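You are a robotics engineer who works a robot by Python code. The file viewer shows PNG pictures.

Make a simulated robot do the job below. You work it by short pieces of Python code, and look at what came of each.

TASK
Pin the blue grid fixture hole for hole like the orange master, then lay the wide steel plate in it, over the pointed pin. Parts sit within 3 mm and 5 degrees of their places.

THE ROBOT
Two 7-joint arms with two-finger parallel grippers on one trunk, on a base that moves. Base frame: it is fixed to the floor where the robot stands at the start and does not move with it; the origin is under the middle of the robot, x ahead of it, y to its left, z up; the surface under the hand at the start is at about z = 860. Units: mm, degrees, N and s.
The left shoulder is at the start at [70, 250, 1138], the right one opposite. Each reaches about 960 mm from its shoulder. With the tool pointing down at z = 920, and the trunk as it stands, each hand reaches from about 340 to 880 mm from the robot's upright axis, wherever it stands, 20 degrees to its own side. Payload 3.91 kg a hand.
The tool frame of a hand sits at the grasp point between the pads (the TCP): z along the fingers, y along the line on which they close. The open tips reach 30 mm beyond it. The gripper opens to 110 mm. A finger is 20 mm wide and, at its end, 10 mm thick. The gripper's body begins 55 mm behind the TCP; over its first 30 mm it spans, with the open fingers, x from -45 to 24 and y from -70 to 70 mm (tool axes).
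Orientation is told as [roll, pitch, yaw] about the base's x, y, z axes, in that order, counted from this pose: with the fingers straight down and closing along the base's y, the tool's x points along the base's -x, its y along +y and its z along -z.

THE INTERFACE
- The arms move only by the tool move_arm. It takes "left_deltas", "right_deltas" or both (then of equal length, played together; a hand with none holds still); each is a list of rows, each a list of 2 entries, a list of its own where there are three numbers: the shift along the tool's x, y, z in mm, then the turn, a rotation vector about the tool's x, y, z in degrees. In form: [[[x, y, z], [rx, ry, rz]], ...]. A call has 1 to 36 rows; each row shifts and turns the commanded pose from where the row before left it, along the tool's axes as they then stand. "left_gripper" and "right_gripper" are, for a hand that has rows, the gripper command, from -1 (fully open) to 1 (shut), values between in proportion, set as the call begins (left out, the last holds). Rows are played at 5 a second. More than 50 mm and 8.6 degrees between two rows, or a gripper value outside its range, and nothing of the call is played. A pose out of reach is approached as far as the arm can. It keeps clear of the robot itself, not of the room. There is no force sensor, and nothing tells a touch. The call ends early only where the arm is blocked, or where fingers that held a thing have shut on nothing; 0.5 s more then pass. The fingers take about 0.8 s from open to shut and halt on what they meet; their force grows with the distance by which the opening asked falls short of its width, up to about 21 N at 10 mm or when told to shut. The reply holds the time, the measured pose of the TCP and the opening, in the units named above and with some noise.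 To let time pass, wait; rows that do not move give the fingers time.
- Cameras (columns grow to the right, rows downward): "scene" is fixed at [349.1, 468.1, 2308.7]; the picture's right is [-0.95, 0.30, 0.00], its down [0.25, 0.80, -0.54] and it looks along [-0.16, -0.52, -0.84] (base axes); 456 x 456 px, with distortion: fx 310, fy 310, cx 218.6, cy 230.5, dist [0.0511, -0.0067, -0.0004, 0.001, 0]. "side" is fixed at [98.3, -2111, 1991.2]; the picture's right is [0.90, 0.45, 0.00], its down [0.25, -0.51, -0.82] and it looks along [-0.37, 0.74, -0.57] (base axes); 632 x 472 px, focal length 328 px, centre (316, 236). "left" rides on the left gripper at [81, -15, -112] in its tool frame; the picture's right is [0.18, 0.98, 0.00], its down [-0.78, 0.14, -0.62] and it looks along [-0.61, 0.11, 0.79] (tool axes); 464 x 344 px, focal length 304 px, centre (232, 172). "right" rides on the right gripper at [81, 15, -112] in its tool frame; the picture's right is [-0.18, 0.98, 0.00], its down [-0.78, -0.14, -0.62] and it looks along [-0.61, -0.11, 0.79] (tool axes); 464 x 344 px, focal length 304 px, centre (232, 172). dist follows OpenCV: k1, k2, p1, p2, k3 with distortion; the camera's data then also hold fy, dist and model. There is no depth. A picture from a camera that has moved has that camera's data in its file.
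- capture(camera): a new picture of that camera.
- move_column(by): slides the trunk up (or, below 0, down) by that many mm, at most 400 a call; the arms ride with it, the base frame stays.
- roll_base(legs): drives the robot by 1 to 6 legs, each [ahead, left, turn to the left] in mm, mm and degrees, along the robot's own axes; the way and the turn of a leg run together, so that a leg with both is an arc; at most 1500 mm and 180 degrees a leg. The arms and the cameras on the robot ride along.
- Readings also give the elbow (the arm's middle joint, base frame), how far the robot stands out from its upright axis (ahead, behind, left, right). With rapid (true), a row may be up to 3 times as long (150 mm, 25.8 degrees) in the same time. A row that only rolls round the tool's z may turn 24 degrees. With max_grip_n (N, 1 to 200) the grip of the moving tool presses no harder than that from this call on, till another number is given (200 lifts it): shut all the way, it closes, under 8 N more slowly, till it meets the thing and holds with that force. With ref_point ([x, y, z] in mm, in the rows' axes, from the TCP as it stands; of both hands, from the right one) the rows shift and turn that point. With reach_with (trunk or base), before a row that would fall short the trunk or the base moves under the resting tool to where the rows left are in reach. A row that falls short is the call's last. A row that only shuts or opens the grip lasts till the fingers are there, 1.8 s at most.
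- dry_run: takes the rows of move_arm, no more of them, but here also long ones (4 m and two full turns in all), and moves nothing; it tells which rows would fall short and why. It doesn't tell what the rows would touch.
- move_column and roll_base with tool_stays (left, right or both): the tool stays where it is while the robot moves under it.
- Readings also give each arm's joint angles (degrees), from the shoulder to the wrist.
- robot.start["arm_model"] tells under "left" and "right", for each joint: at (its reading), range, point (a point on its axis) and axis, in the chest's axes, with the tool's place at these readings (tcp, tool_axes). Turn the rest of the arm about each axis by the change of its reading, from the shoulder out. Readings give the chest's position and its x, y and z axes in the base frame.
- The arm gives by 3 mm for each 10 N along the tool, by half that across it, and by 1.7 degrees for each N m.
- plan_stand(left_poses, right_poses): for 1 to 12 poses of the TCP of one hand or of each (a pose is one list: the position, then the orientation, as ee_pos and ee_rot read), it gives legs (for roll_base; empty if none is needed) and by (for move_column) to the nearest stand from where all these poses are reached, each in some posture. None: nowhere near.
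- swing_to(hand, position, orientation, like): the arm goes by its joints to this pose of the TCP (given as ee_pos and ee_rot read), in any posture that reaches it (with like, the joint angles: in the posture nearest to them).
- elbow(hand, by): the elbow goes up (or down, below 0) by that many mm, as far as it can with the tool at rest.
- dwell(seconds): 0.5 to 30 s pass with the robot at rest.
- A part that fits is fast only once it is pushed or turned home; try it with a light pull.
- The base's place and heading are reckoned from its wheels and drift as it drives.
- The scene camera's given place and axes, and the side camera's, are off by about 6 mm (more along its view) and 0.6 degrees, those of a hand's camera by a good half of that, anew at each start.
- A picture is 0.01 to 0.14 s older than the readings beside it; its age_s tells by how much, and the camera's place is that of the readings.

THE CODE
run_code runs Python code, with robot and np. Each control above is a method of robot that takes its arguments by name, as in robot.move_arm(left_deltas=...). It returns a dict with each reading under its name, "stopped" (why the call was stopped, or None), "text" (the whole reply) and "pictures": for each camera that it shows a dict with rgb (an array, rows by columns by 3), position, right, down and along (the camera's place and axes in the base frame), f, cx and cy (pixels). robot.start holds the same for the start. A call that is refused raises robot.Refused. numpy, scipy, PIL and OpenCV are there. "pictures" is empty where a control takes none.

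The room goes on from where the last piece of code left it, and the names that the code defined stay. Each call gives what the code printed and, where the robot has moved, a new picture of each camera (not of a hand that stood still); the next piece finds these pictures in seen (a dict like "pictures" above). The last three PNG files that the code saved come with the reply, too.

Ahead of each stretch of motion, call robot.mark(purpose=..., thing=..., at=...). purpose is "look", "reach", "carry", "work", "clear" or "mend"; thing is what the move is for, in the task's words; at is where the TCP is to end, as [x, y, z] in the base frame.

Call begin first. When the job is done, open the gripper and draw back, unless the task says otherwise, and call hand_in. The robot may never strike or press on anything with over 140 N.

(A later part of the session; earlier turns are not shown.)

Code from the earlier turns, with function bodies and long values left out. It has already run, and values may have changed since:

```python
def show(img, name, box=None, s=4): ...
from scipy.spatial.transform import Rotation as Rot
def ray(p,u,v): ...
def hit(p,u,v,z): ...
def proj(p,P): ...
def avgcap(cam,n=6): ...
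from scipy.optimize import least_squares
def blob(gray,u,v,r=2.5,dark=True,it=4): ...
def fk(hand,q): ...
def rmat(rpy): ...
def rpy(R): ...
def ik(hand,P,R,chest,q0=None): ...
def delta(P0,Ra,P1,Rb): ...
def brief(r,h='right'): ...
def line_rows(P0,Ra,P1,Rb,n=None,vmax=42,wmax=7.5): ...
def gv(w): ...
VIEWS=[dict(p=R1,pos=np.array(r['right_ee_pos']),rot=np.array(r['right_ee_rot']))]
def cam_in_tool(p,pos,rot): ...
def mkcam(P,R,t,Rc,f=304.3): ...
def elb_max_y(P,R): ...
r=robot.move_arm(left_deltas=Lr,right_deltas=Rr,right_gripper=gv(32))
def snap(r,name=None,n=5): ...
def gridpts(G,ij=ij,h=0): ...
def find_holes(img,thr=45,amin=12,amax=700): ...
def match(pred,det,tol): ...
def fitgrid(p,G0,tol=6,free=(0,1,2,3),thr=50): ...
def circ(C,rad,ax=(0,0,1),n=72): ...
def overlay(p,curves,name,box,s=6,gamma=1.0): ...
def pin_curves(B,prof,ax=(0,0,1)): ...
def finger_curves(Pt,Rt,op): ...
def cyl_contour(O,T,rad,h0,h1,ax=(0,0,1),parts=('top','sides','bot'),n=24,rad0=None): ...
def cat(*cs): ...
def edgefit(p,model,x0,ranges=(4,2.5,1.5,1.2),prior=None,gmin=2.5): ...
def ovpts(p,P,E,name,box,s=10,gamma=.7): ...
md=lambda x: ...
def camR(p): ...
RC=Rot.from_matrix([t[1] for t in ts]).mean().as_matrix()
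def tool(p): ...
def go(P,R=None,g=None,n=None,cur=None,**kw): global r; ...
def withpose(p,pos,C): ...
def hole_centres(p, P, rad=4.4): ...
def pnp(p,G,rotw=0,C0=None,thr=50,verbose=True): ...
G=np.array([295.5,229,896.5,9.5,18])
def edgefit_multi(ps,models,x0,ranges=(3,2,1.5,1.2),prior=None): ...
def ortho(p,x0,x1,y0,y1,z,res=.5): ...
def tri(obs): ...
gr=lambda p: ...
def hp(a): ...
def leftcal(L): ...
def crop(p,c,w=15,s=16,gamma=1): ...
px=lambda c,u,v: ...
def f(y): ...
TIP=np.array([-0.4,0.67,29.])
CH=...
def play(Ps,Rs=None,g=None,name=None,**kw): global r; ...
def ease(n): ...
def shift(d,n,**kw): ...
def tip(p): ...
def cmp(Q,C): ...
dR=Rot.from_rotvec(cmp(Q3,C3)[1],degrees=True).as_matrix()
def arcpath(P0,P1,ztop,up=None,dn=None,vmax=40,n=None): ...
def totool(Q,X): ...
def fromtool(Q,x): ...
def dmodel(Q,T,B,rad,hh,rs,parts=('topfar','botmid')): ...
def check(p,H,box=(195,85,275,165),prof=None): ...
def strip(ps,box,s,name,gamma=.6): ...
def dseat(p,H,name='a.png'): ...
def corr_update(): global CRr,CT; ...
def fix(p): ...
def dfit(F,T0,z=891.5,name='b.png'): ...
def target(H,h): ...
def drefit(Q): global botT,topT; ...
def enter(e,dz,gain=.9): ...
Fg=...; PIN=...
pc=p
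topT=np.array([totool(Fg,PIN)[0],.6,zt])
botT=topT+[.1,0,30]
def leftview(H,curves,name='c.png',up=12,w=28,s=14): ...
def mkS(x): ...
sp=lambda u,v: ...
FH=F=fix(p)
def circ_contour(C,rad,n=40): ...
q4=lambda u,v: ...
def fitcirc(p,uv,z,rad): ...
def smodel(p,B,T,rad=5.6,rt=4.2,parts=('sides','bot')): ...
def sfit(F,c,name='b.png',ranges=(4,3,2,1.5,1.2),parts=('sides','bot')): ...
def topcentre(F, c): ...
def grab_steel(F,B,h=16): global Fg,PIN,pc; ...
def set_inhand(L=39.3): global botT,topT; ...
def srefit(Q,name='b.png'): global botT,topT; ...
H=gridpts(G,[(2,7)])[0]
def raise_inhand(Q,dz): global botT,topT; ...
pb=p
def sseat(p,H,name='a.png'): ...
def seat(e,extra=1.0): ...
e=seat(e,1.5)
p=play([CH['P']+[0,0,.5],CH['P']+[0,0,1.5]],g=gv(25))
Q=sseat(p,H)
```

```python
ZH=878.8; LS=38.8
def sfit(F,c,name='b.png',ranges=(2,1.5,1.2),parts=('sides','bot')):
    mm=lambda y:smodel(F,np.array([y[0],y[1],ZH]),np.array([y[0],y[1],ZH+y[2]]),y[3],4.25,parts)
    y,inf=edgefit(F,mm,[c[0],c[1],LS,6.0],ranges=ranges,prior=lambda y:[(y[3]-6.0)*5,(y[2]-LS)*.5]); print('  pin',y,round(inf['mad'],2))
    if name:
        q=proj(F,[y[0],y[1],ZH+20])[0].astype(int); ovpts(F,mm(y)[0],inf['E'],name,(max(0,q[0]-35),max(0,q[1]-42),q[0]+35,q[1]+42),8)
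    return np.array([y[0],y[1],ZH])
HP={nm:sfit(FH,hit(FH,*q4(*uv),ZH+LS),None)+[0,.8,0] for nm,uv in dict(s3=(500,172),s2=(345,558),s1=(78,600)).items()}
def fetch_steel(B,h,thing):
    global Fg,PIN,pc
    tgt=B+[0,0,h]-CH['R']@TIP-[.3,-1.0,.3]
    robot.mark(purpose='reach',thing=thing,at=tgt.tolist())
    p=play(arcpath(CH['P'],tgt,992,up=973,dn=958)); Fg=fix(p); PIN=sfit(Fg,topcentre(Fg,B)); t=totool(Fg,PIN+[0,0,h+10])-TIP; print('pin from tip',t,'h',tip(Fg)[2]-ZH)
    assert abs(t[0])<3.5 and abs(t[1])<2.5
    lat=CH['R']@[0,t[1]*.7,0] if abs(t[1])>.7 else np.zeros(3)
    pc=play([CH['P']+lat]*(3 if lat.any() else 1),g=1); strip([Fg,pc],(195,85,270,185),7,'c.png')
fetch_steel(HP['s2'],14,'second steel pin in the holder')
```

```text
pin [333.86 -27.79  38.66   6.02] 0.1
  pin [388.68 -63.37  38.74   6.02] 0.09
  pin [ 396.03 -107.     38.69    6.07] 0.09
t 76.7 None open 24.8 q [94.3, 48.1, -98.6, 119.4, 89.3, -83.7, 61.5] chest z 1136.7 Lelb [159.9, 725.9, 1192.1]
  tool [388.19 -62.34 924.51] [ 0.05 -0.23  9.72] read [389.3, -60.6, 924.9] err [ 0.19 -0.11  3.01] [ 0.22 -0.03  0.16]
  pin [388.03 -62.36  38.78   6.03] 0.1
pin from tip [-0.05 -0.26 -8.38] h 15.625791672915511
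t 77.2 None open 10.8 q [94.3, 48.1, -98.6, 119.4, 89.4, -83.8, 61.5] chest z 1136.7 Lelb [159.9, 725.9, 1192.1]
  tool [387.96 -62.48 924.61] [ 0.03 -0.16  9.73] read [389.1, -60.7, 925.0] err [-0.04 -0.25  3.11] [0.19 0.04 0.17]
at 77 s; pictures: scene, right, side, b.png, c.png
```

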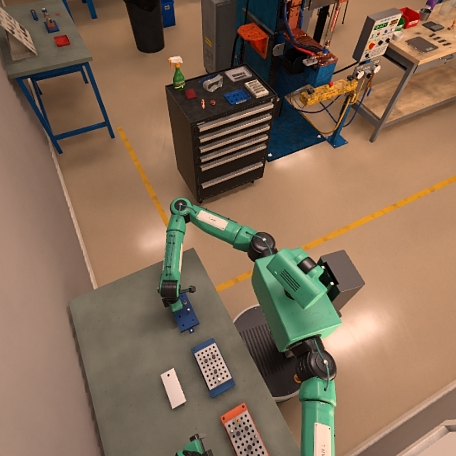

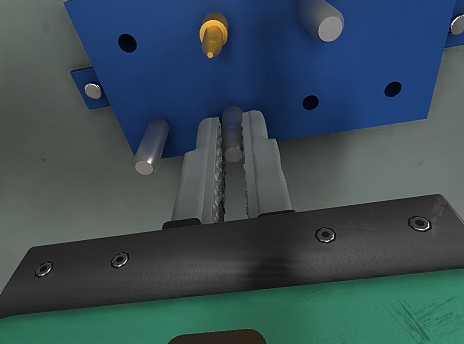

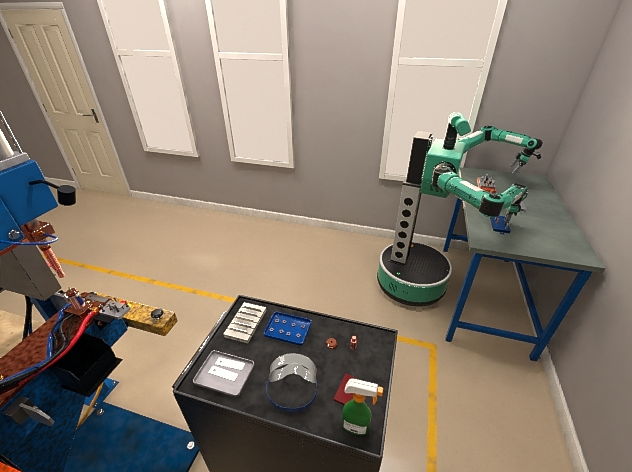

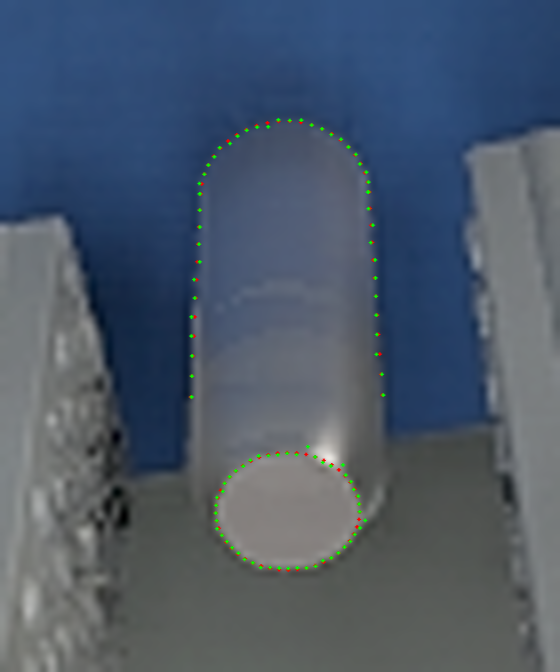

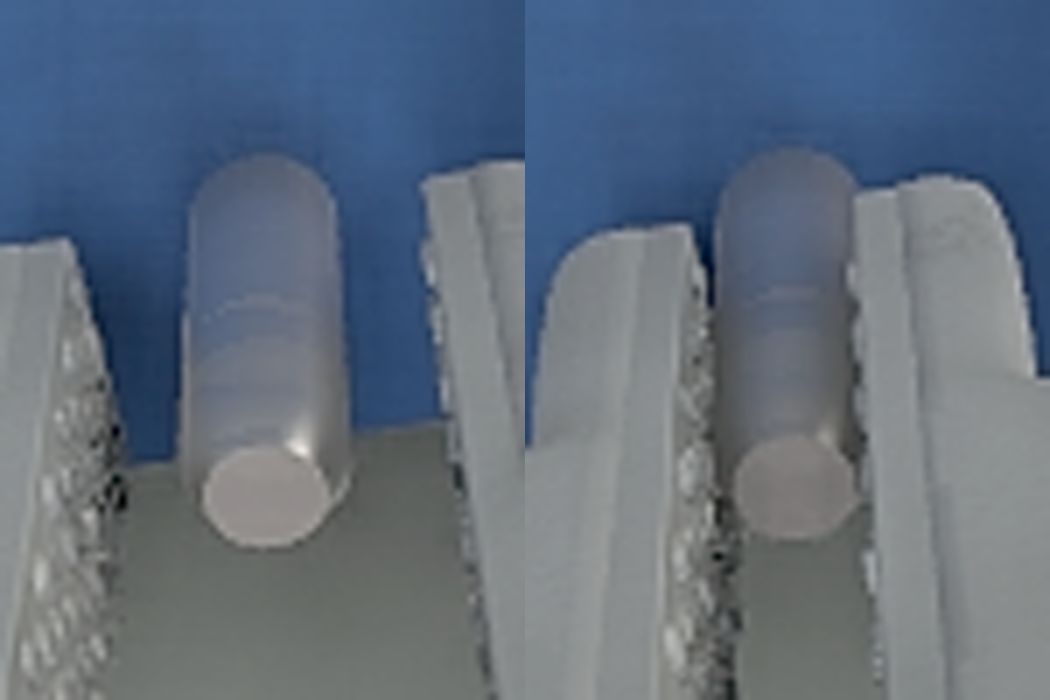

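```python
# reference: the first steel grasp, whose shoulder depth (42.3 in the tool) is known from its seating
v1=[v for v in VIEWS if abs(v.get('op',0)-10.6)<.01][0]; Fr=fix(v1['p']); Fr['position']=Fr['position']+[0,0,ZH-fromtool(Fr,[-.6,.6,42.3])[2]]
HH=[]
for X in ([382,-19.6,ZH],[327,15.5,ZH]):
    u,y=fitcirc(Fr,proj(Fr,X)[0],ZH,4.4); HH.append([y[0],y[1],ZH]); print(y)
HH=np.array(HH)
def holder_pose(p):
    F=fix(p); us=[];Xs=[]
    for X in HH:
        u=proj(F,X)[0]
        if 10<u[0]<454 and 10<u[1]<185:
            c=hit(F,*u,ZH); y,inf=edgefit(F,lambda y:circ_contour([y[0],y[1],ZH],y[2]),[c[0],c[1],4.4],ranges=(4,3,2,1.5,1.2,1.))
            if inf['n']>33 and inf['mad']<.2 and abs(y[2]-4.4)<.25: us.append(proj(F,[y[0],y[1],ZH])[0]); Xs.append(X)
    mk=lambda x:withpose(F,F['position']+x[:3],Rot.from_rotvec(x[3:],degrees=True).as_matrix()@camR(F))
    if len(us)<2: print('holder holes',len(us)); return F
    s=least_squares(lambda x:np.r_[(proj(mk(x),np.array(Xs))-us).ravel()/.12,x[:3]/[2,2,1.],x[3:]/.08],np.zeros(6)); print('holder pose',len(us),s.x,s.fun[:-6]*.12); return mk(s.x)
def inhand_steel(pc,PIN):
    global topT,botT
    F=holder_pose(pc); O=F['position']; c=hit(F,*proj(Fg,PIN)[0],ZH)
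    def mm(y):
        t,b=c+[y[0],y[1],LS],c+[y[2],y[3],0]; ax=(t-b)/np.linalg.norm(t-b)
        return cat(cyl_contour(O,t,4.25,0,0,ax,parts=('top',)),cyl_contour(O,b,6.0,0,0,ax,parts=('botmid',),n=40))
    y,inf=edgefit(F,mm,[0,0,0,0],ranges=(3,2,1.5,1.2,1.)); print('inhand',y,inf['mad'],inf['n']); ovpts(F,mm(y)[0],inf['E'],'b.png',(205,85,265,175),7)
    topT=totool(F,c+[y[0],y[1],LS]); sh=totool(F,c+[y[2],y[3],0]); botT=sh+(sh-topT)*12/LS; print(topT,sh,botT); botT[1]=.5*botT[1]+.25; return F
F2=inhand_steel(pc,PIN)
```

```text
[380.94 -18.81   4.39]
[326.36  16.67   4.44]
holder holes 1
inhand [-0.63  0.33 -0.59  0.4 ] 0.10552312600107312 68
[0.02 0.88 5.93] [ 0.15  0.8  44.73] [ 0.19  0.77 56.73]
at 77 s; pictures: b.png
```

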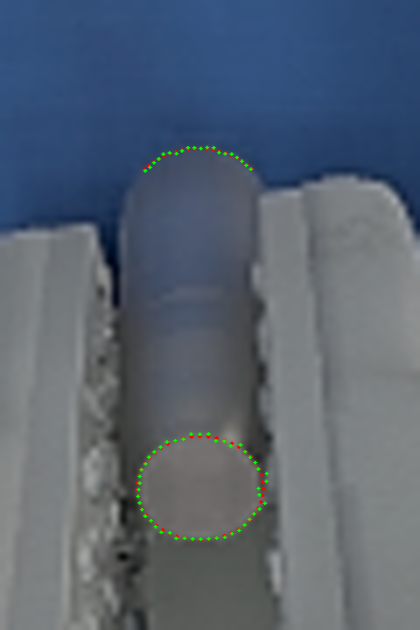

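```python
def toprefit(Q,rt=4.25):
    T=fromtool(Q,topT); y,inf=edgefit(Q,lambda y:circ_contour(T+[y[0],y[1],0],rt),[0,0],ranges=(2,1.5,1.2)); print('  top moved in hand',y,round(inf['mad'],2),inf['n']); return y
def carry(hole,thing,ztop=997,dn=22,h=4):
    global H,Q,e,p
    H=gridpts(G,[hole])[0]; P1=target(H,h)
    robot.mark(purpose='carry',thing=thing,at=target(H,-12).tolist())
    p=play(arcpath(CH['P'],P1,ztop,up=CH['P'][2]+32,dn=P1[2]+dn)+[P1])
    Q,e=check(p,H,(195,80,275,170))
def lv(): return leftview(H,[(circ(H,4.4),(0,255,0))]+pin_curves(fromtool(Q,botT),[(-1.7,3.2),(5,4),(12,6)]),w=14,up=8,s=18)
ERR=np.array([0.,-.2,-.3])
carry((0,6),'second steel pin to its hole in the blue grid fixture'); toprefit(Q); QLx=lv()
```

```text
t 81.7 None open 10.8 q [97.6, -1.5, -95.2, 98.8, 96.2, -83.6, 89.9] chest z 1138.0 Lelb [158.3, 724.3, 1191.9]
  tool [324.1  277.42 958.42] [-0.02 -0.22  9.65] read [323.8, 279.0, 957.8] err [ 0.42 -1.61  0.89] [ 0.15 -0.03  0.09]
  bot-H [-0.29 -0.4   4.05] top-H [-0.36 -0.34 54.85] chain err [-0.3  -0.76 -0.25] [ 0.37 -0.03  0.01]
  top moved in hand [ 0.04 -0.1 ] 0.16 36
left [  1.61   0.78   3.73   0.13   0.26  -0.29 248.95 505.31   9.6 ] 0.0773829725497926 6 15
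at 82 s; pictures: scene, right, side, a.png, c.png
```

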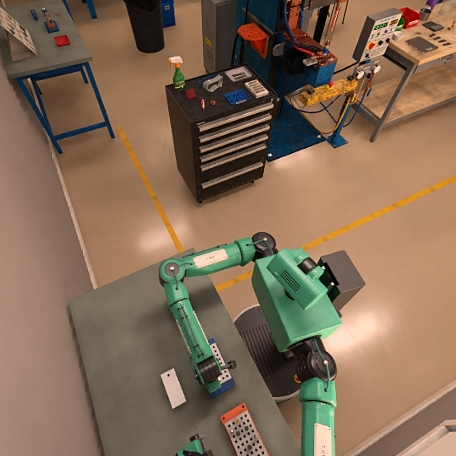

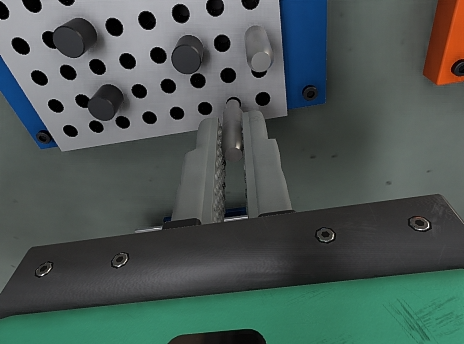

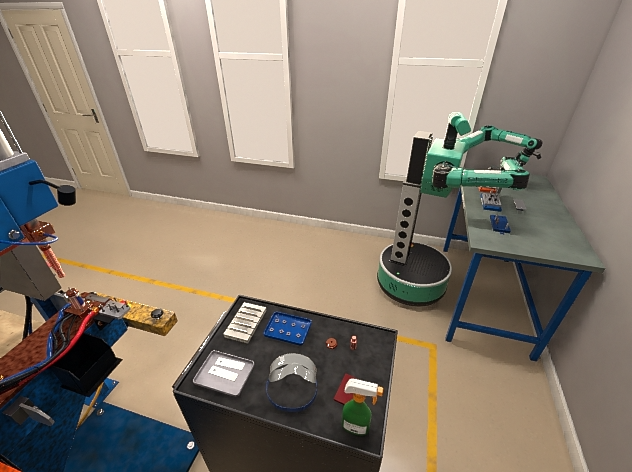

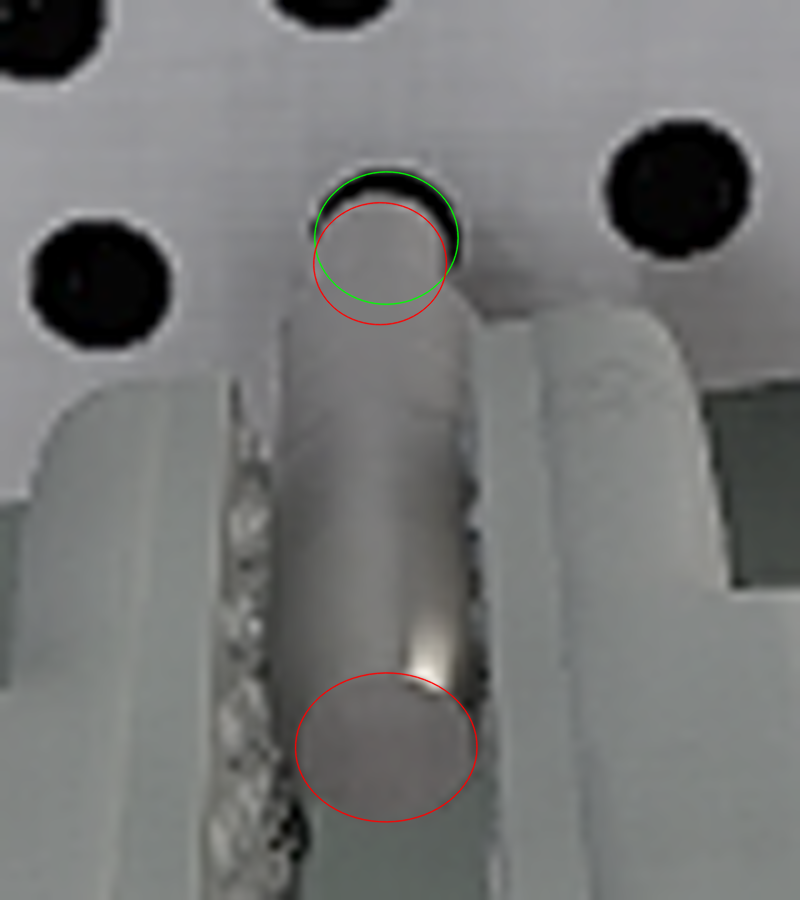

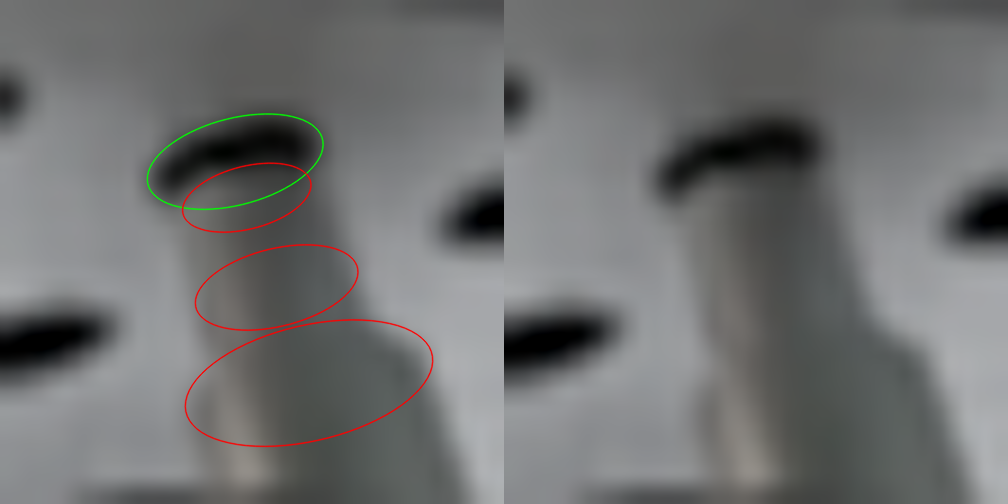

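```python
def insert(e0,thing,gopen=25,rt=4.25,seatfn=None):
    global p,Q,e
    pb=p; p=enter(e0,e0[2]+4,.8); Q,e=check(p,H,(195,80,275,170)); y=toprefit(Q,rt); strip([pb,p],(208,88,258,178),9,'b.png')
    assert e[2]<-2.0 and np.hypot(*y)<.7, 'not entered freely'
    e=seat(e,1.2); assert e[2]<-10.3,'not seated'
    robot.mark(purpose='clear',thing=thing,at=(CH['P']+[0,0,2]).tolist())
    p=play([CH['P']+[0,0,.5],CH['P']+[0,0,1.5]],g=gv(gopen)); Q=(seatfn or sseat)(p,H); corr_update()
insert(e+[-.15,0,0],'second steel pin in the blue grid fixture')
```

```text
t 82.7 None open 10.8 q [96.9, -1.8, -95.7, 98.1, 95.8, -83.5, 89.6] chest z 1138.0 Lelb [159.4, 727.4, 1190.3]
  tool [325.01 279.37 949.92] [-0.21  0.17  9.69] read [325.0, 280.9, 951.3] err [0.97 0.01 0.44] [-0.11  0.32  0.13]
  bot-H [ 0.4   0.36 -3.1 ] top-H [ 0.39  0.55 47.7 ] chain err [ 0.06 -0.25  0.66] [0.22 0.04 0.04]
  top moved in hand [-0.   -0.04] 0.16 39
t 83.6 None open 10.8 q [96.2, -2.0, -96.4, 98.2, 94.8, -82.9, 90.0] chest z 1138.5 Lelb [159.4, 727.4, 1190.3]
  tool [324.52 279.63 942.04] [-0.3  -0.18  9.7 ] read [324.8, 281.0, 942.4] err [0.49 0.27 2.67] [-0.14 -0.04  0.14]
  seated? [  0.35   0.4  -11.86] chain err [-0.05 -0.16  2.  ]
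t 84.8 None open 24.6 q [96.2, -2.1, -96.5, 98.4, 94.7, -82.9, 90.2] chest z 1138.4 Lelb [159.4, 727.4, 1190.3]
  tool [322.9  279.85 942.18] [-0.25 -0.08  9.59] read [322.5, 281.9, 940.3] err [-1.14  0.49  1.3 ] [-0.1   0.07  0.03]
  seat fit [ 0.33  0.2  38.67] 0.1 tip [-0.44  1.81 14.38]
corr [-0.76 -0.79 -1.18] [0.56 0.54 0.75] [-0.07  0.11  0.19]
at 85 s; pictures: scene, right, side, b.png, a.png
```

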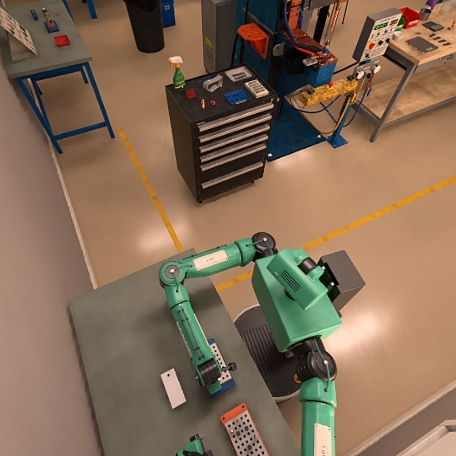

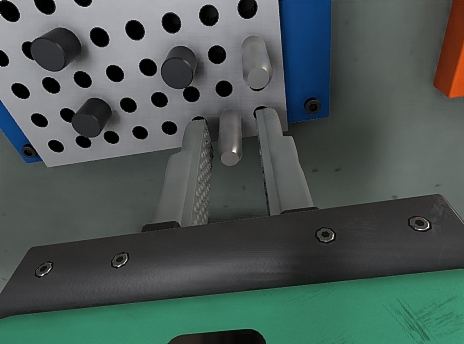

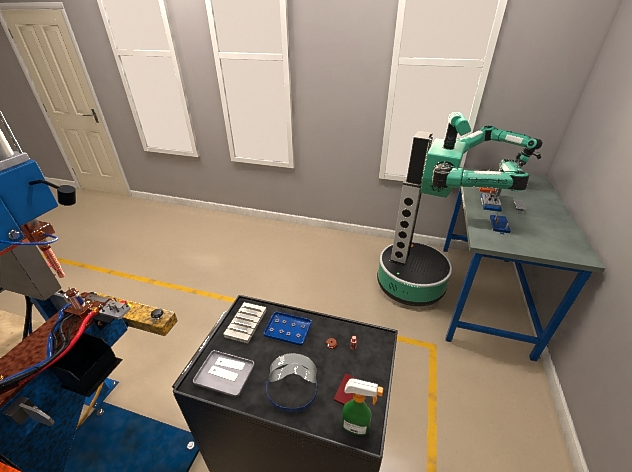

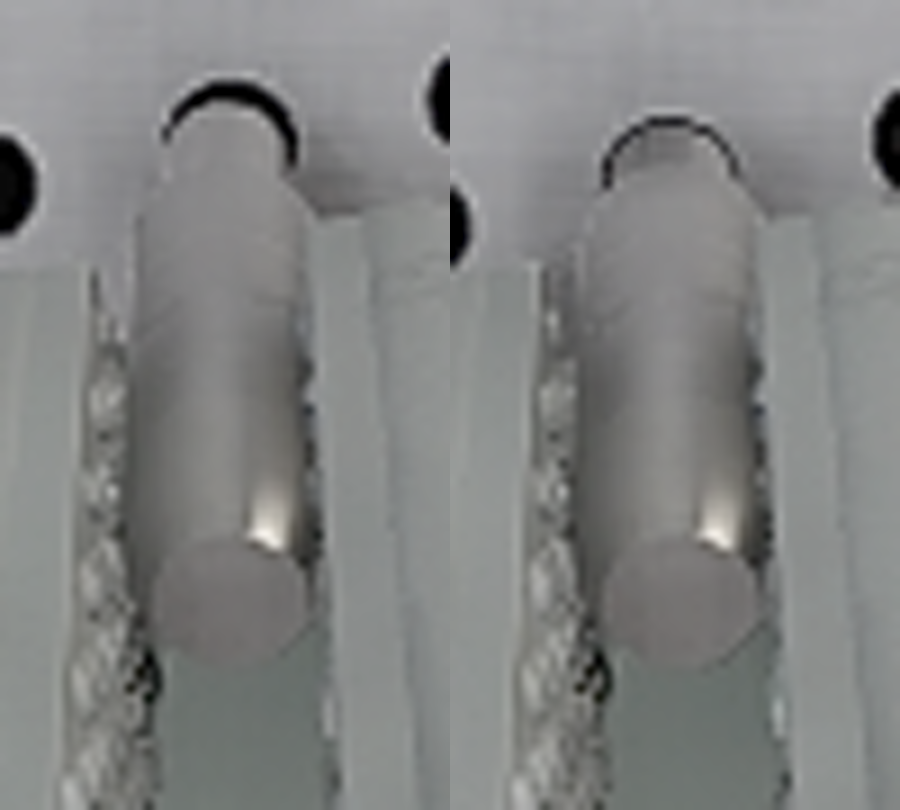

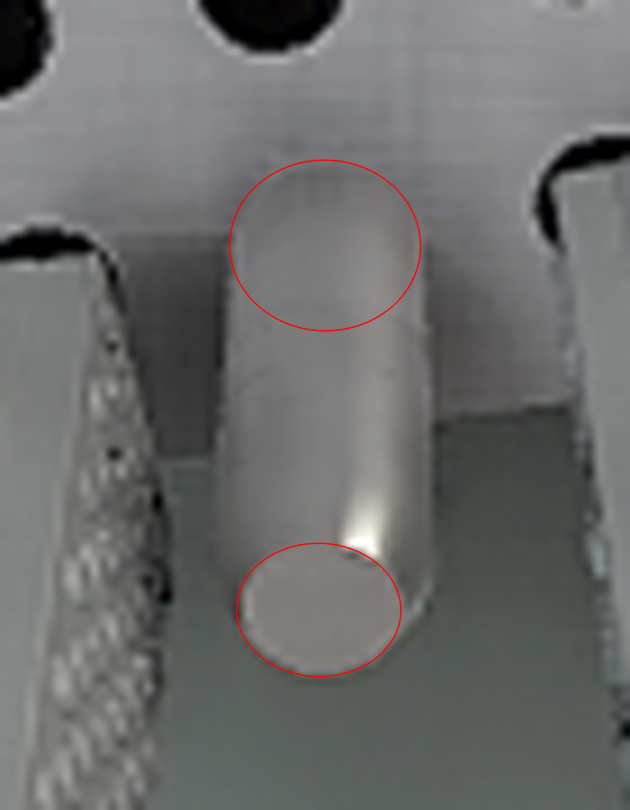

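```python
fetch_steel(HP['s3'],14,'third steel pin in the holder'); assert 9.5<r['right_opening']<12.5
F3=inhand_steel(pc,PIN)
ERR=np.array([0.,-.3,0.])
carry((4,4),'third steel pin to its hole in the blue grid fixture'); toprefit(Q); QLx=lv()
```

```text
t 89.2 None open 24.6 q [96.8, 44.5, -100.5, 127.6, 89.8, -82.8, 73.2] chest z 1129.6 Lelb [155.6, 728.6, 1186.0]
  tool [334.22 -24.73 922.56] [-0.32 -0.12  9.69] read [333.8, -23.1, 922.6] err [1.03 1.92 1.06] [-0.17  0.01  0.14]
  pin [335.85 -25.94  39.04   6.1 ] 0.11
pin from tip [ -1.64  -1.71 -10.31] h 13.675587216941835
t 89.8 None open 10.7 q [96.7, 44.8, -100.5, 127.6, 89.8, -82.8, 72.8] chest z 1130.4 Lelb [155.6, 728.6, 1186.0]
  tool [333.36 -27.16 922.95] [-0.33 -0.04  9.63] read [334.6, -26.6, 923.1] err [-0.02  0.67  1.45] [-0.18  0.09  0.07]
holder holes 1
inhand [-1.7   1.69 -1.75  1.56] 0.0833582373457057 63
[-0.85  0.83  4.26] [-0.68  0.8  43.06] [-0.63  0.79 55.06]
t 93.8 None open 10.7 q [100.8, 2.7, -95.7, 113.6, 97.4, -81.3, 100.2] chest z 1130.2 Lelb [158.0, 727.0, 1186.6]
  tool [257.32 232.81 957.51] [-0.2  -0.25  9.67] read [259.0, 233.9, 957.5] err [-0.49  1.21  1.95] [-0.03 -0.09  0.11]
  bot-H [0.24 1.67 4.51] top-H [ 0.16  1.82 55.31] chain err [0.19 1.3  0.51] [ 0.2  -0.11 -0.07]
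  top moved in hand [0.02 0.05] 0.11 36
left [  3.32   0.77   3.05   0.04   0.42  -0.47 249.98 505.82   9.3 ] 0.08319352603288226 8 15
at 94 s; pictures: scene, right, side, b.png, a.png, c.png
```

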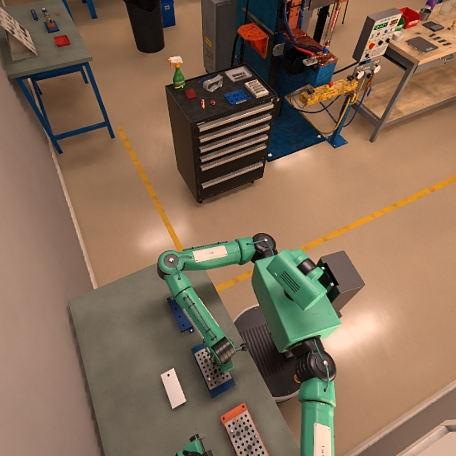

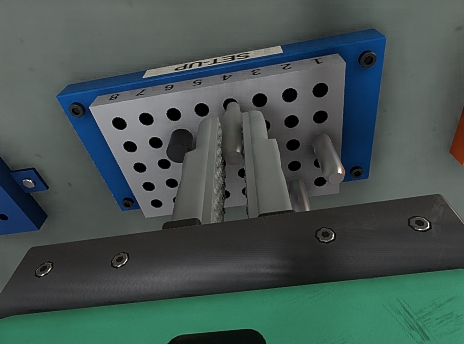

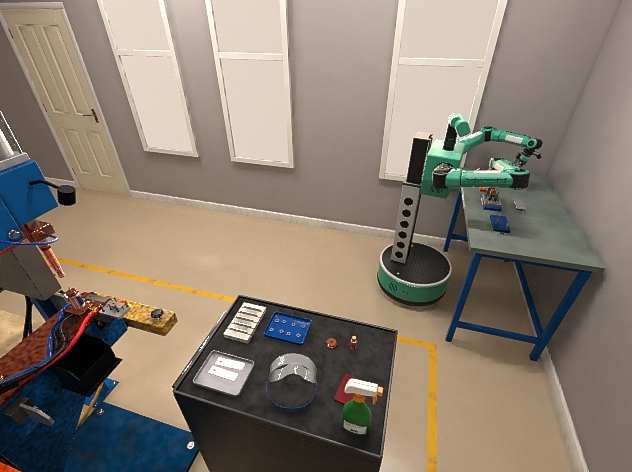

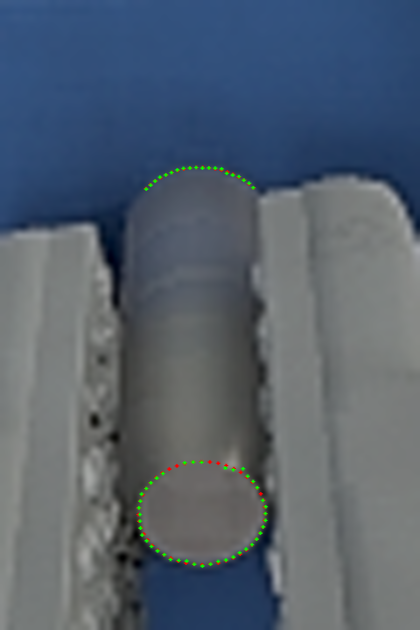

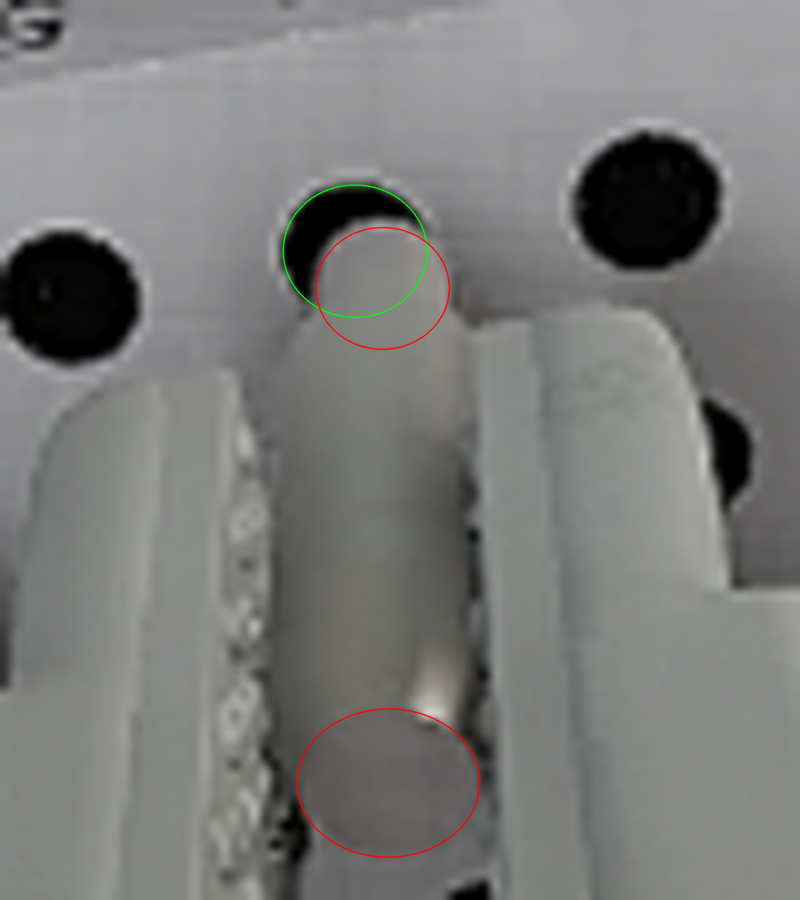

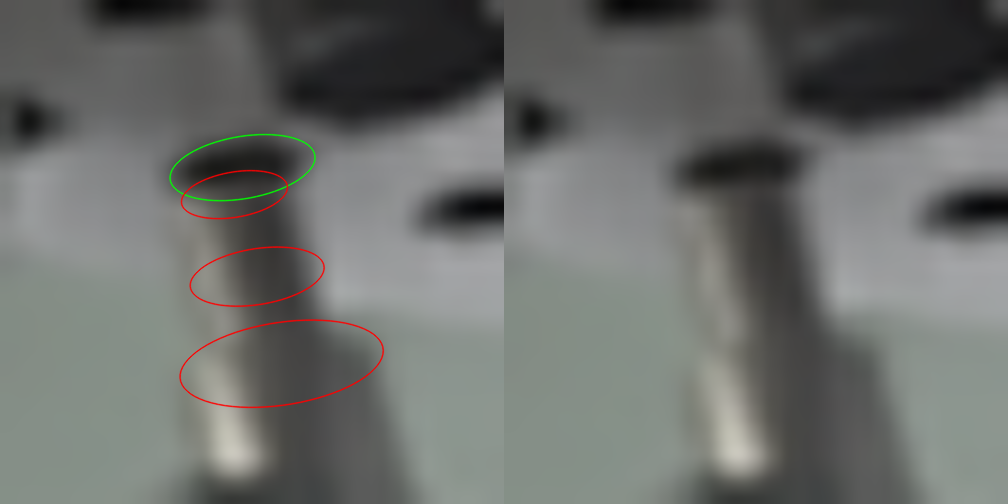

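```python
raise_inhand(Q,.5)
p=shift([0.1,-1.2,-1.8],2); Q,e=check(p,H,(195,80,275,170))
if np.hypot(e[0]-.15,e[1])<.9: insert(e+[-.15,0,0],'third steel pin in the blue grid fixture')
```

```text
t 94.5 None open 10.7 q [100.6, 2.9, -95.9, 113.8, 97.1, -81.2, 100.2] chest z 1130.2 Lelb [158.0, 727.0, 1186.6]
  tool [259.18 232.48 954.96] [-0.13 -0.09  9.59] read [257.8, 232.8, 956.1] err [1.26 2.08 1.2 ] [0.02 0.08 0.03]
  bot-H [0.05 0.07 3.  ] top-H [-0.15  0.17 53.8 ] chain err [0.14 0.88 0.3 ] [ 0.26 -0.13 -0.04]
t 95.4 None open 10.7 q [100.0, 2.9, -96.6, 113.8, 96.3, -80.7, 100.3] chest z 1130.2 Lelb [158.0, 727.0, 1186.6]
  tool [258.9  230.91 947.07] [-0.2  -0.09  9.63] read [259.9, 232.1, 946.3] err [0.9  0.58 0.31] [-0.05  0.07  0.08]
  bot-H [ 0.14 -0.16 -4.77] top-H [-0.   -0.02 46.03] chain err [ 0.18  0.73 -0.47] [ 0.21 -0.07 -0.05]
  top moved in hand [0.06 0.06] 0.1 36
t 96.5 None open 10.7 q [99.4, 2.8, -97.3, 113.9, 95.5, -80.4, 100.5] chest z 1130.2 Lelb [158.0, 727.0, 1186.6]
  tool [258.81 231.07 939.63] [-0.11 -0.21  9.52] read [258.1, 232.5, 939.7] err [0.81 0.73 1.29] [ 0.06 -0.04 -0.04]
  seated? [  0.1   -0.09 -11.63] chain err [0.12 0.76 1.1 ]
t 97.4 None open 24.4 q [99.5, 2.9, -97.2, 113.9, 95.6, -80.4, 100.4] chest z 1130.2 Lelb [158.0, 727.0, 1186.6]
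  tool [259.15 230.51 940.66] [-0.13 -0.23  9.51] read [258.7, 231.6, 940.0] err [1.15 0.17 0.82] [ 0.04 -0.06 -0.04]
  seat fit [ 0.33 -0.14 38.58] 0.11 tip [ 0.18 -0.97 14.12]
corr [-0.76 -0.78 -1.18] [0.57 0.55 0.7 ] [-0.07  0.12  0.19]
at 97 s; pictures: scene, right, side, b.png, a.png
```

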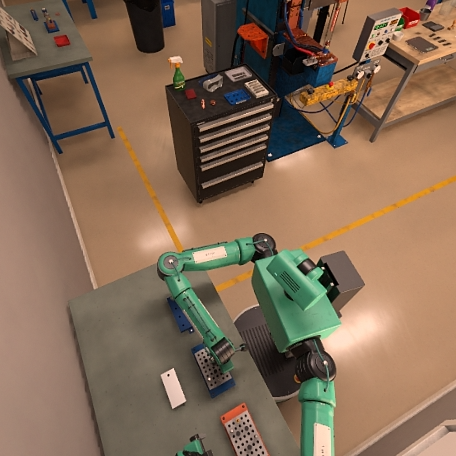

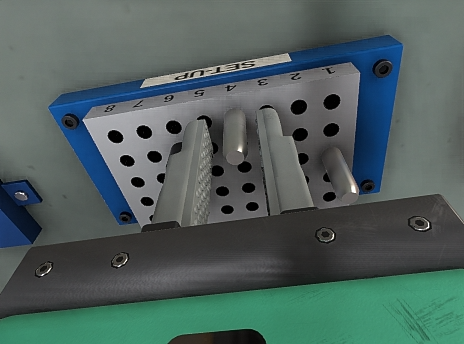

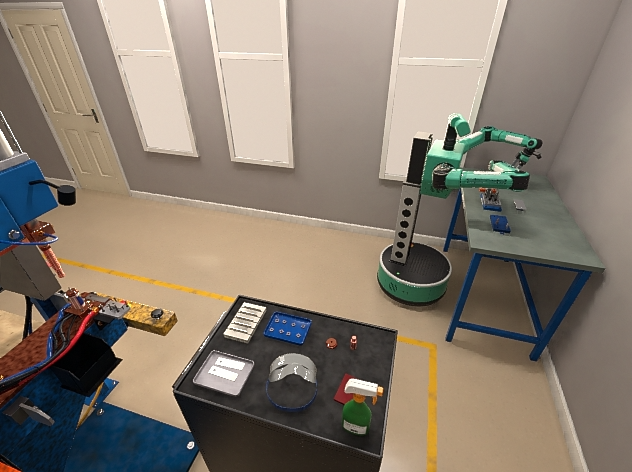

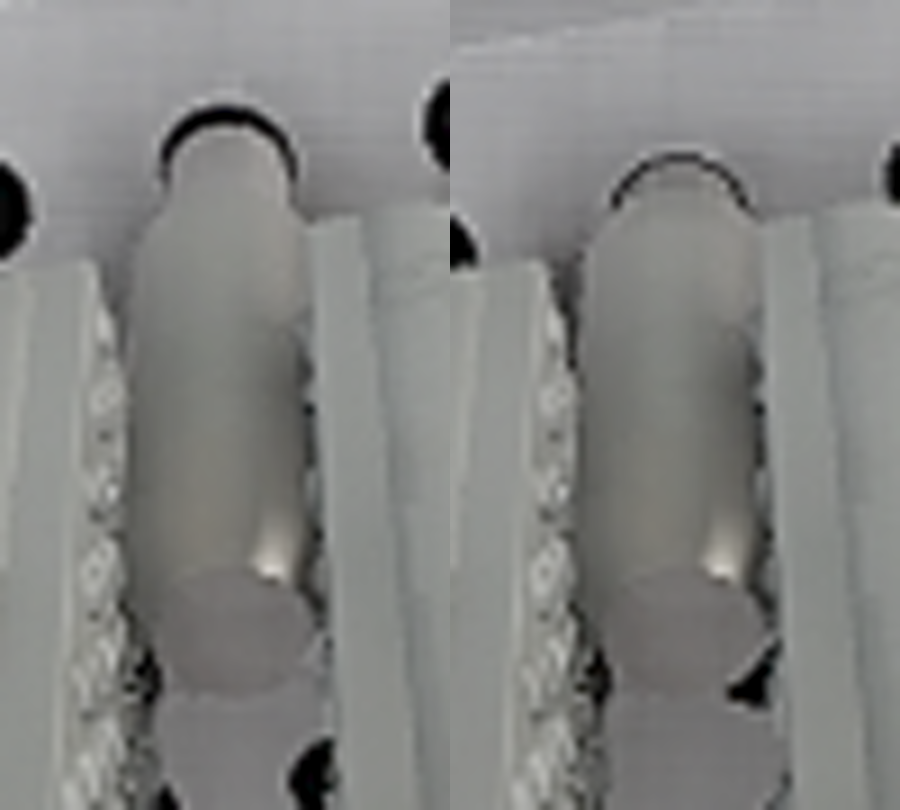

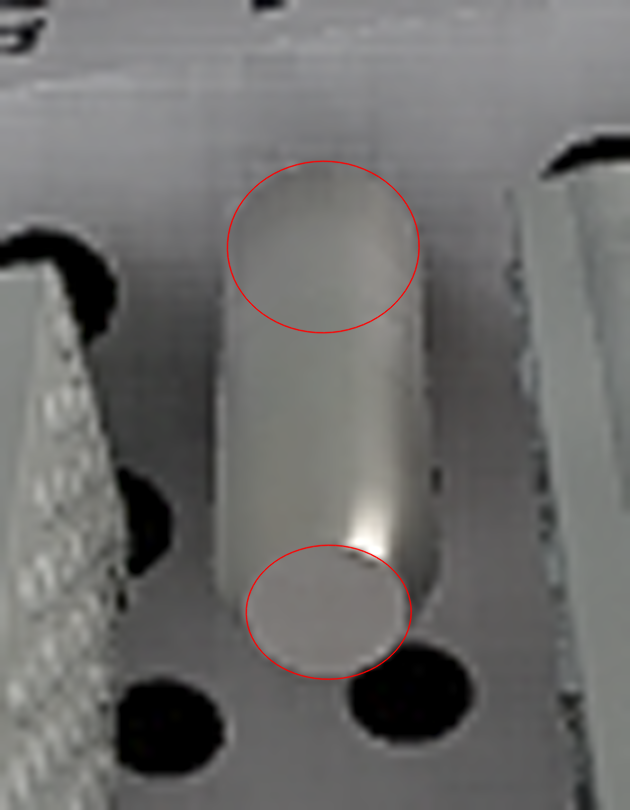

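```python
Fr2=dict(F2); Fr2['position']=F2['position']+[0,0,ZH-fromtool(F2,[.15,.8,44.87])[2]]
hs=[]
for X in ([348.5,-115,ZH],[381,-19,ZH],[374,25,ZH]):
    c=np.array(X); y,inf=edgefit(Fr2,lambda y:circ_contour([y[0],y[1],ZH],y[2]),[c[0],c[1],4.4],ranges=(4,3,2,1.5,1.2,1.)); hs.append(y[:2]); print(y,inf['mad'])
hs=np.array(hs); ej=hs[2]-hs[1]; ei=hs[0]-hs[1]+2*ej; print(ej,ei,np.linalg.norm(ej),np.linalg.norm(ei),HH[1]-HH[0],np.linalg.norm(HH[1]-HH[0]))
ei=(HH[1]-HH[0])[:2]; ej=(hs[2]-hs[0]+ei)/3; print(ej,ei@ej)
HH=np.array([np.r_[hs[1]+a*ei+b*ej,ZH] for a in(0,1) for b in(-2,-1,0,1)])
F3c=holder_pose(pc); print('check on third grasp (truth 42.9):',totool(F3c,[334,-27,ZH])[2])
fetch_steel(HP['s1']+[0,-.8,0],21.5,'fourth steel pin in the holder'); assert 9.5<r['right_opening']<12.5
F4=inhand_steel(pc,PIN)
```

```text
[ 347.1  -113.79    4.45] 0.09294748104468795
[379.73 -19.07   4.41] 0.07950282869728989
[372.41  24.27   4.4 ] 0.09823848374487376
[-7.33 43.34] [-47.28  -8.03] 43.95568158810802 47.96006504929467 [-54.58  35.48   0.  ] 65.09594239177618
[-9.76 57.84] 2584.8630782586697
numpy/_core/fromnumeric.py:3860: RuntimeWarning: Mean of empty slice.
  return _methods._mean(a, axis=axis, dtype=dtype,
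numpy/_core/_methods.py:144: RuntimeWarning: invalid value encountered in scalar divide
  ret = ret.dtype.type(ret / rcount)
holder holes 1
check on third grasp (truth 42.9): 43.06974735877792
t 102.1 None open 24.4 q [96.4, 53.7, -99.3, 118.7, 90.8, -84.5, 55.2] chest z 1129.2 Lelb [160.2, 727.8, 1184.0]
  tool [ 395.53 -107.06  929.65] [-0.22 -0.2   9.59] read [396.8, -105.2, 928.5] err [ 0.17 -0.39  0.65] [-0.05 -0.05  0.03]
  pin [ 394.37 -105.86   38.56    6.01] 0.1
pin from tip [  0.75   1.09 -10.74] h 20.766738492079526
t 103.1 None open 10.7 q [96.4, 53.6, -99.3, 118.8, 90.9, -84.6, 55.2] chest z 1129.2 Lelb [160.2, 727.8, 1184.0]
  tool [ 395.11 -106.82  930.06] [-0.23 -0.14  9.58] read [396.3, -105.0, 928.9] err [-0.12 -0.91  1.06] [-0.08  0.01  0.02]
holder holes 1
inhand [ 0.3  -0.93  0.36 -0.72] 0.09337282371776885 66
[ 0.01  0.75 11.38] [ 0.08  0.97 50.18] [ 0.1   1.03 62.18]
at 103 s; pictures: scene, right, side, c.png, b.png
```

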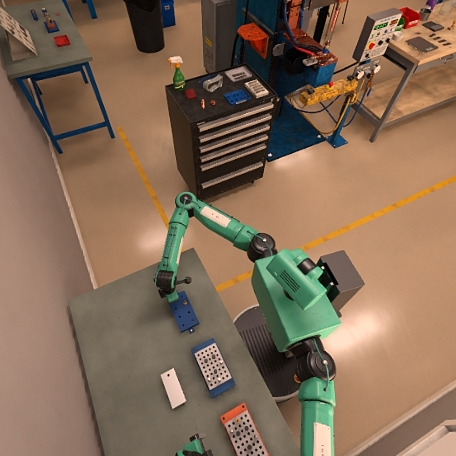

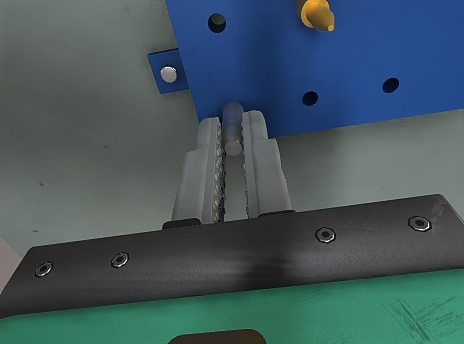

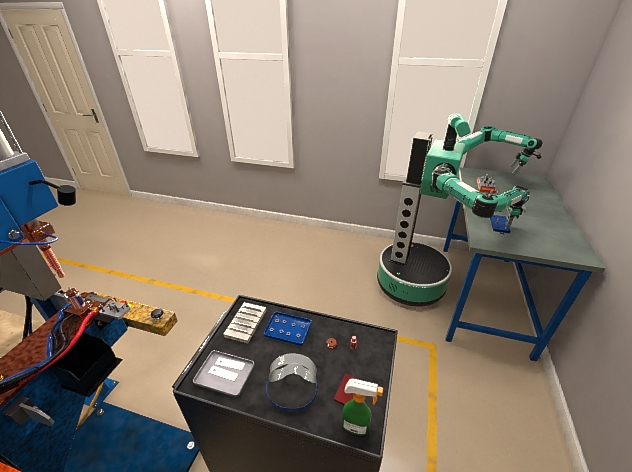

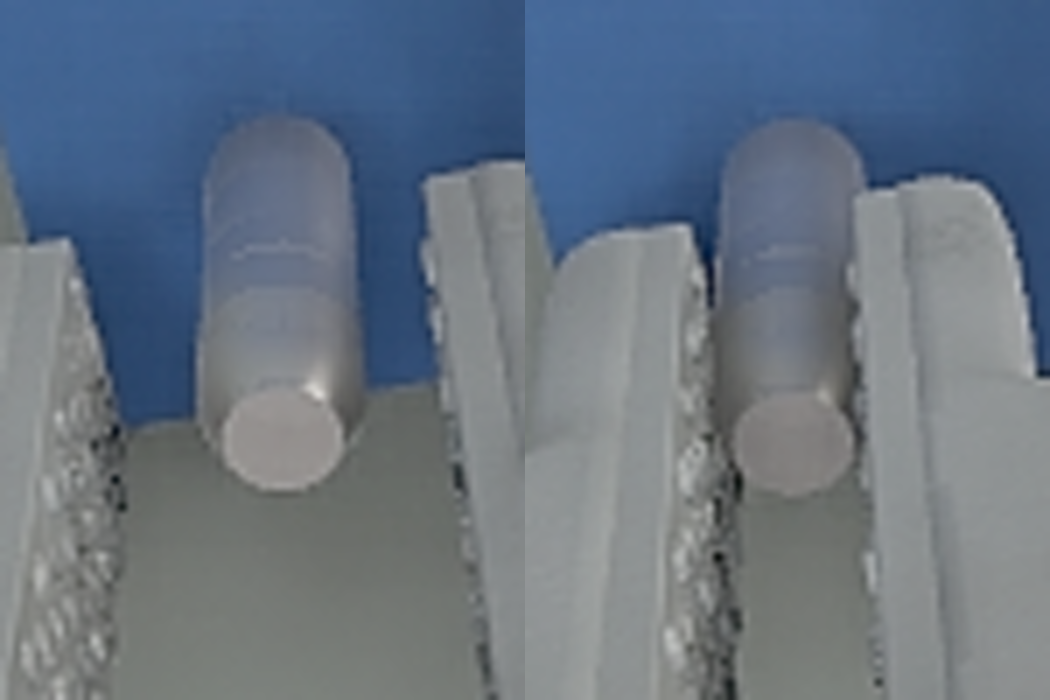

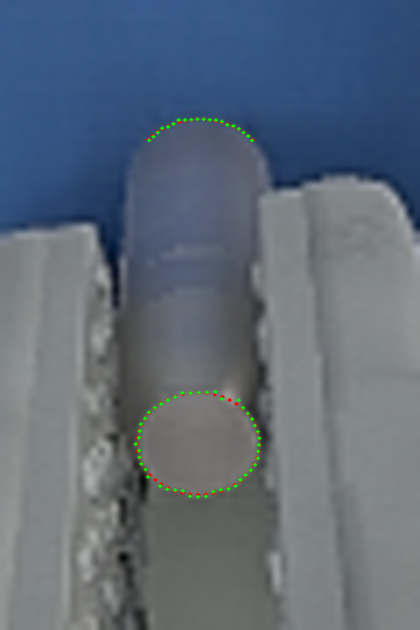

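```python
ej=np.array([-7.33,43.34])*44/43.956; ei=np.array([-47.28,-8.03])*48/47.96
HH=np.array([np.r_[hs[1]+a*ei+b*ej,ZH] for a in(0,1) for b in(-2,-1,0,1)])+[.8,0,0]
F4=inhand_steel(pc,PIN); botT[1]=.8
ERR=np.array([0.2,0.2,0.])
carry((0,1),'fourth steel pin to its hole in the blue grid fixture',ztop=998,dn=18,h=3.5); toprefit(Q)
```

```text
holder pose 3 [ 0.96  0.14  0.19 -0.01  0.01  0.1 ] [ 0.05 -0.07  0.01 -0.01 -0.05  0.07]
inhand [ 0.34 -0.93  0.35 -0.72] 0.0960795628419189 67
[-0.12  0.72 11.56] [ 0.    0.95 50.36] [ 0.04  1.03 62.36]
t 107.3 None open 10.7 q [99.9, 11.1, -96.1, 108.4, 97.6, -83.3, 86.8] chest z 1131.1 Lelb [156.1, 725.2, 1184.6]
  tool [337.82 190.3  962.26] [-0.2  -0.15  9.54] read [339.2, 191.9, 963.0] err [-0.38  0.61 -0.09] [-0.04  0.01 -0.02]
  bot-H [0.32 0.77 3.62] top-H [ 0.36  0.67 54.42] chain err [0.55 0.89 0.12] [ 0.18  0.05 -0.07]
  top moved in hand [0.13 0.01] 0.11 32
at 107 s; pictures: scene, right, side, b.png, a.png
```

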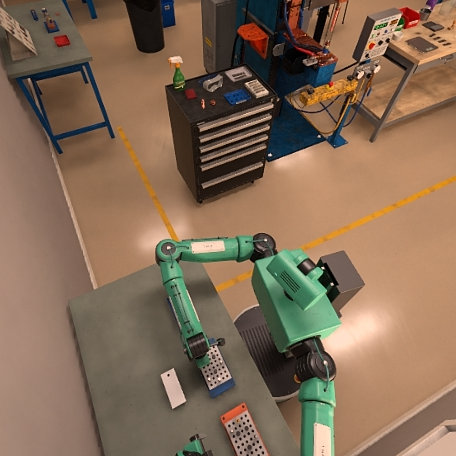

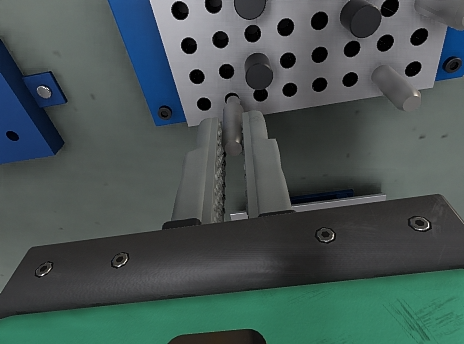

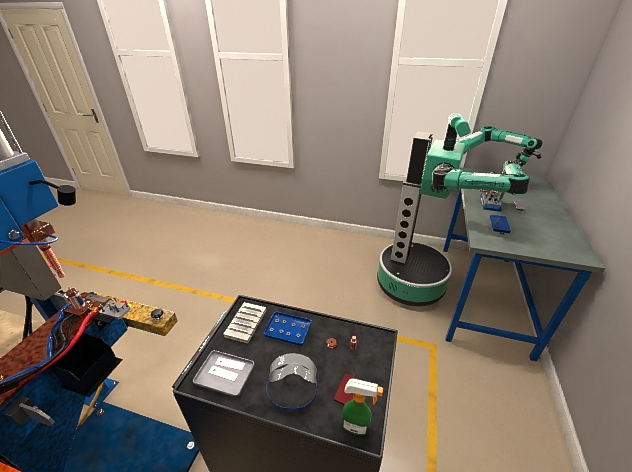

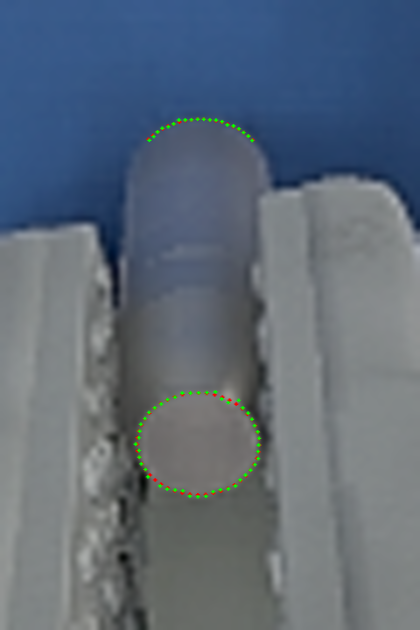

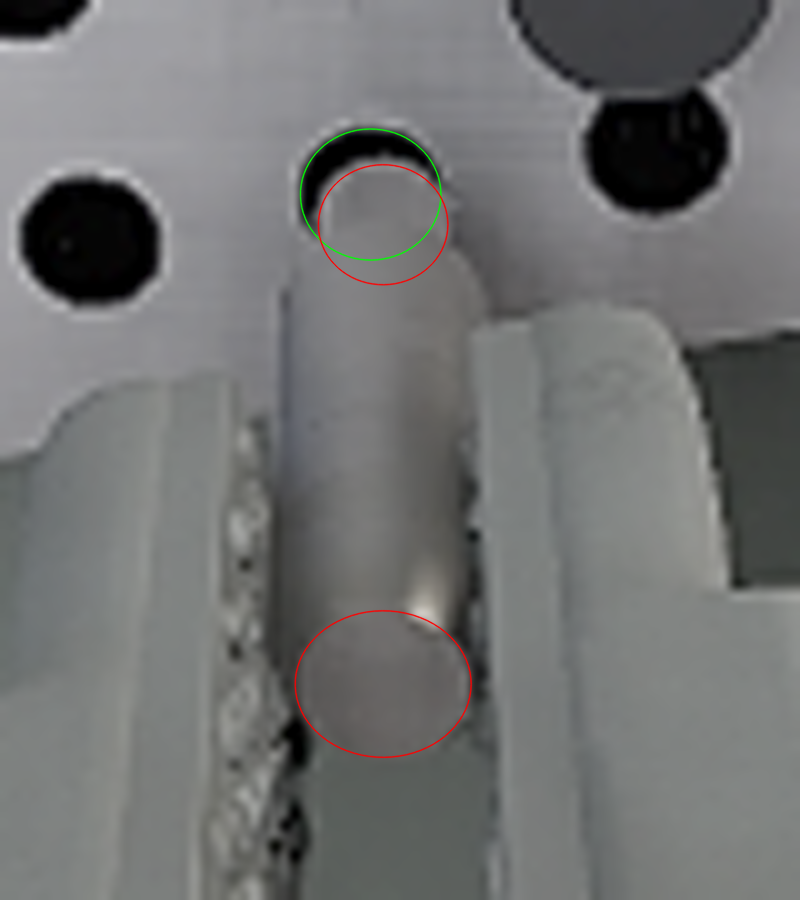

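```python
insert(e+[-.1,0,0],'fourth steel pin in the blue grid fixture')
```

```text
t 108.4 None open 10.7 q [99.3, 11.3, -96.7, 108.8, 96.6, -82.7, 87.1] chest z 1131.1 Lelb [156.1, 725.2, 1184.6]
  tool [338.09 189.25 956.06] [-0.19 -0.29  9.61] read [339.5, 190.3, 955.5] err [0.07 0.18 1.33] [-0.01 -0.13  0.05]
  bot-H [ 0.04  0.09 -4.08] top-H [ 0.02 -0.03 46.72] chain err [0.41 0.82 0.04] [ 0.19 -0.01 -0.07]
  top moved in hand [0.11 0.01] 0.12 37
t 109.5 None open 10.7 q [98.7, 11.1, -97.2, 108.9, 95.6, -82.3, 87.3] chest z 1131.2 Lelb [158.3, 726.0, 1185.0]
  tool [338.02 190.01 946.71] [-0.13 -0.27  9.64] read [337.9, 190.8, 947.5] err [0.   0.93 1.09] [ 0.05 -0.1   0.08]
  seated? [ -0.04   0.25 -12.07] chain err [0.26 0.99 1.17]
t 110.2 None open 24.5 q [98.6, 11.1, -97.2, 108.8, 95.7, -82.3, 87.3] chest z 1131.1 Lelb [158.6, 726.3, 1186.3]
  tool [337.77 190.24 946.8 ] [-0.15 -0.18  9.63] read [337.6, 191.1, 947.6] err [-0.25  1.16 -0.32] [ 0.01 -0.02  0.08]
  seat fit [ 0.02 -0.04 38.74] 0.1 tip [-0.07  0.2  20.99]
corr [-0.64 -0.72 -1.11] [0.63 0.56 0.72] [-0.06  0.12  0.2 ]
at 110 s; pictures: scene, right, side, b.png, a.png
```

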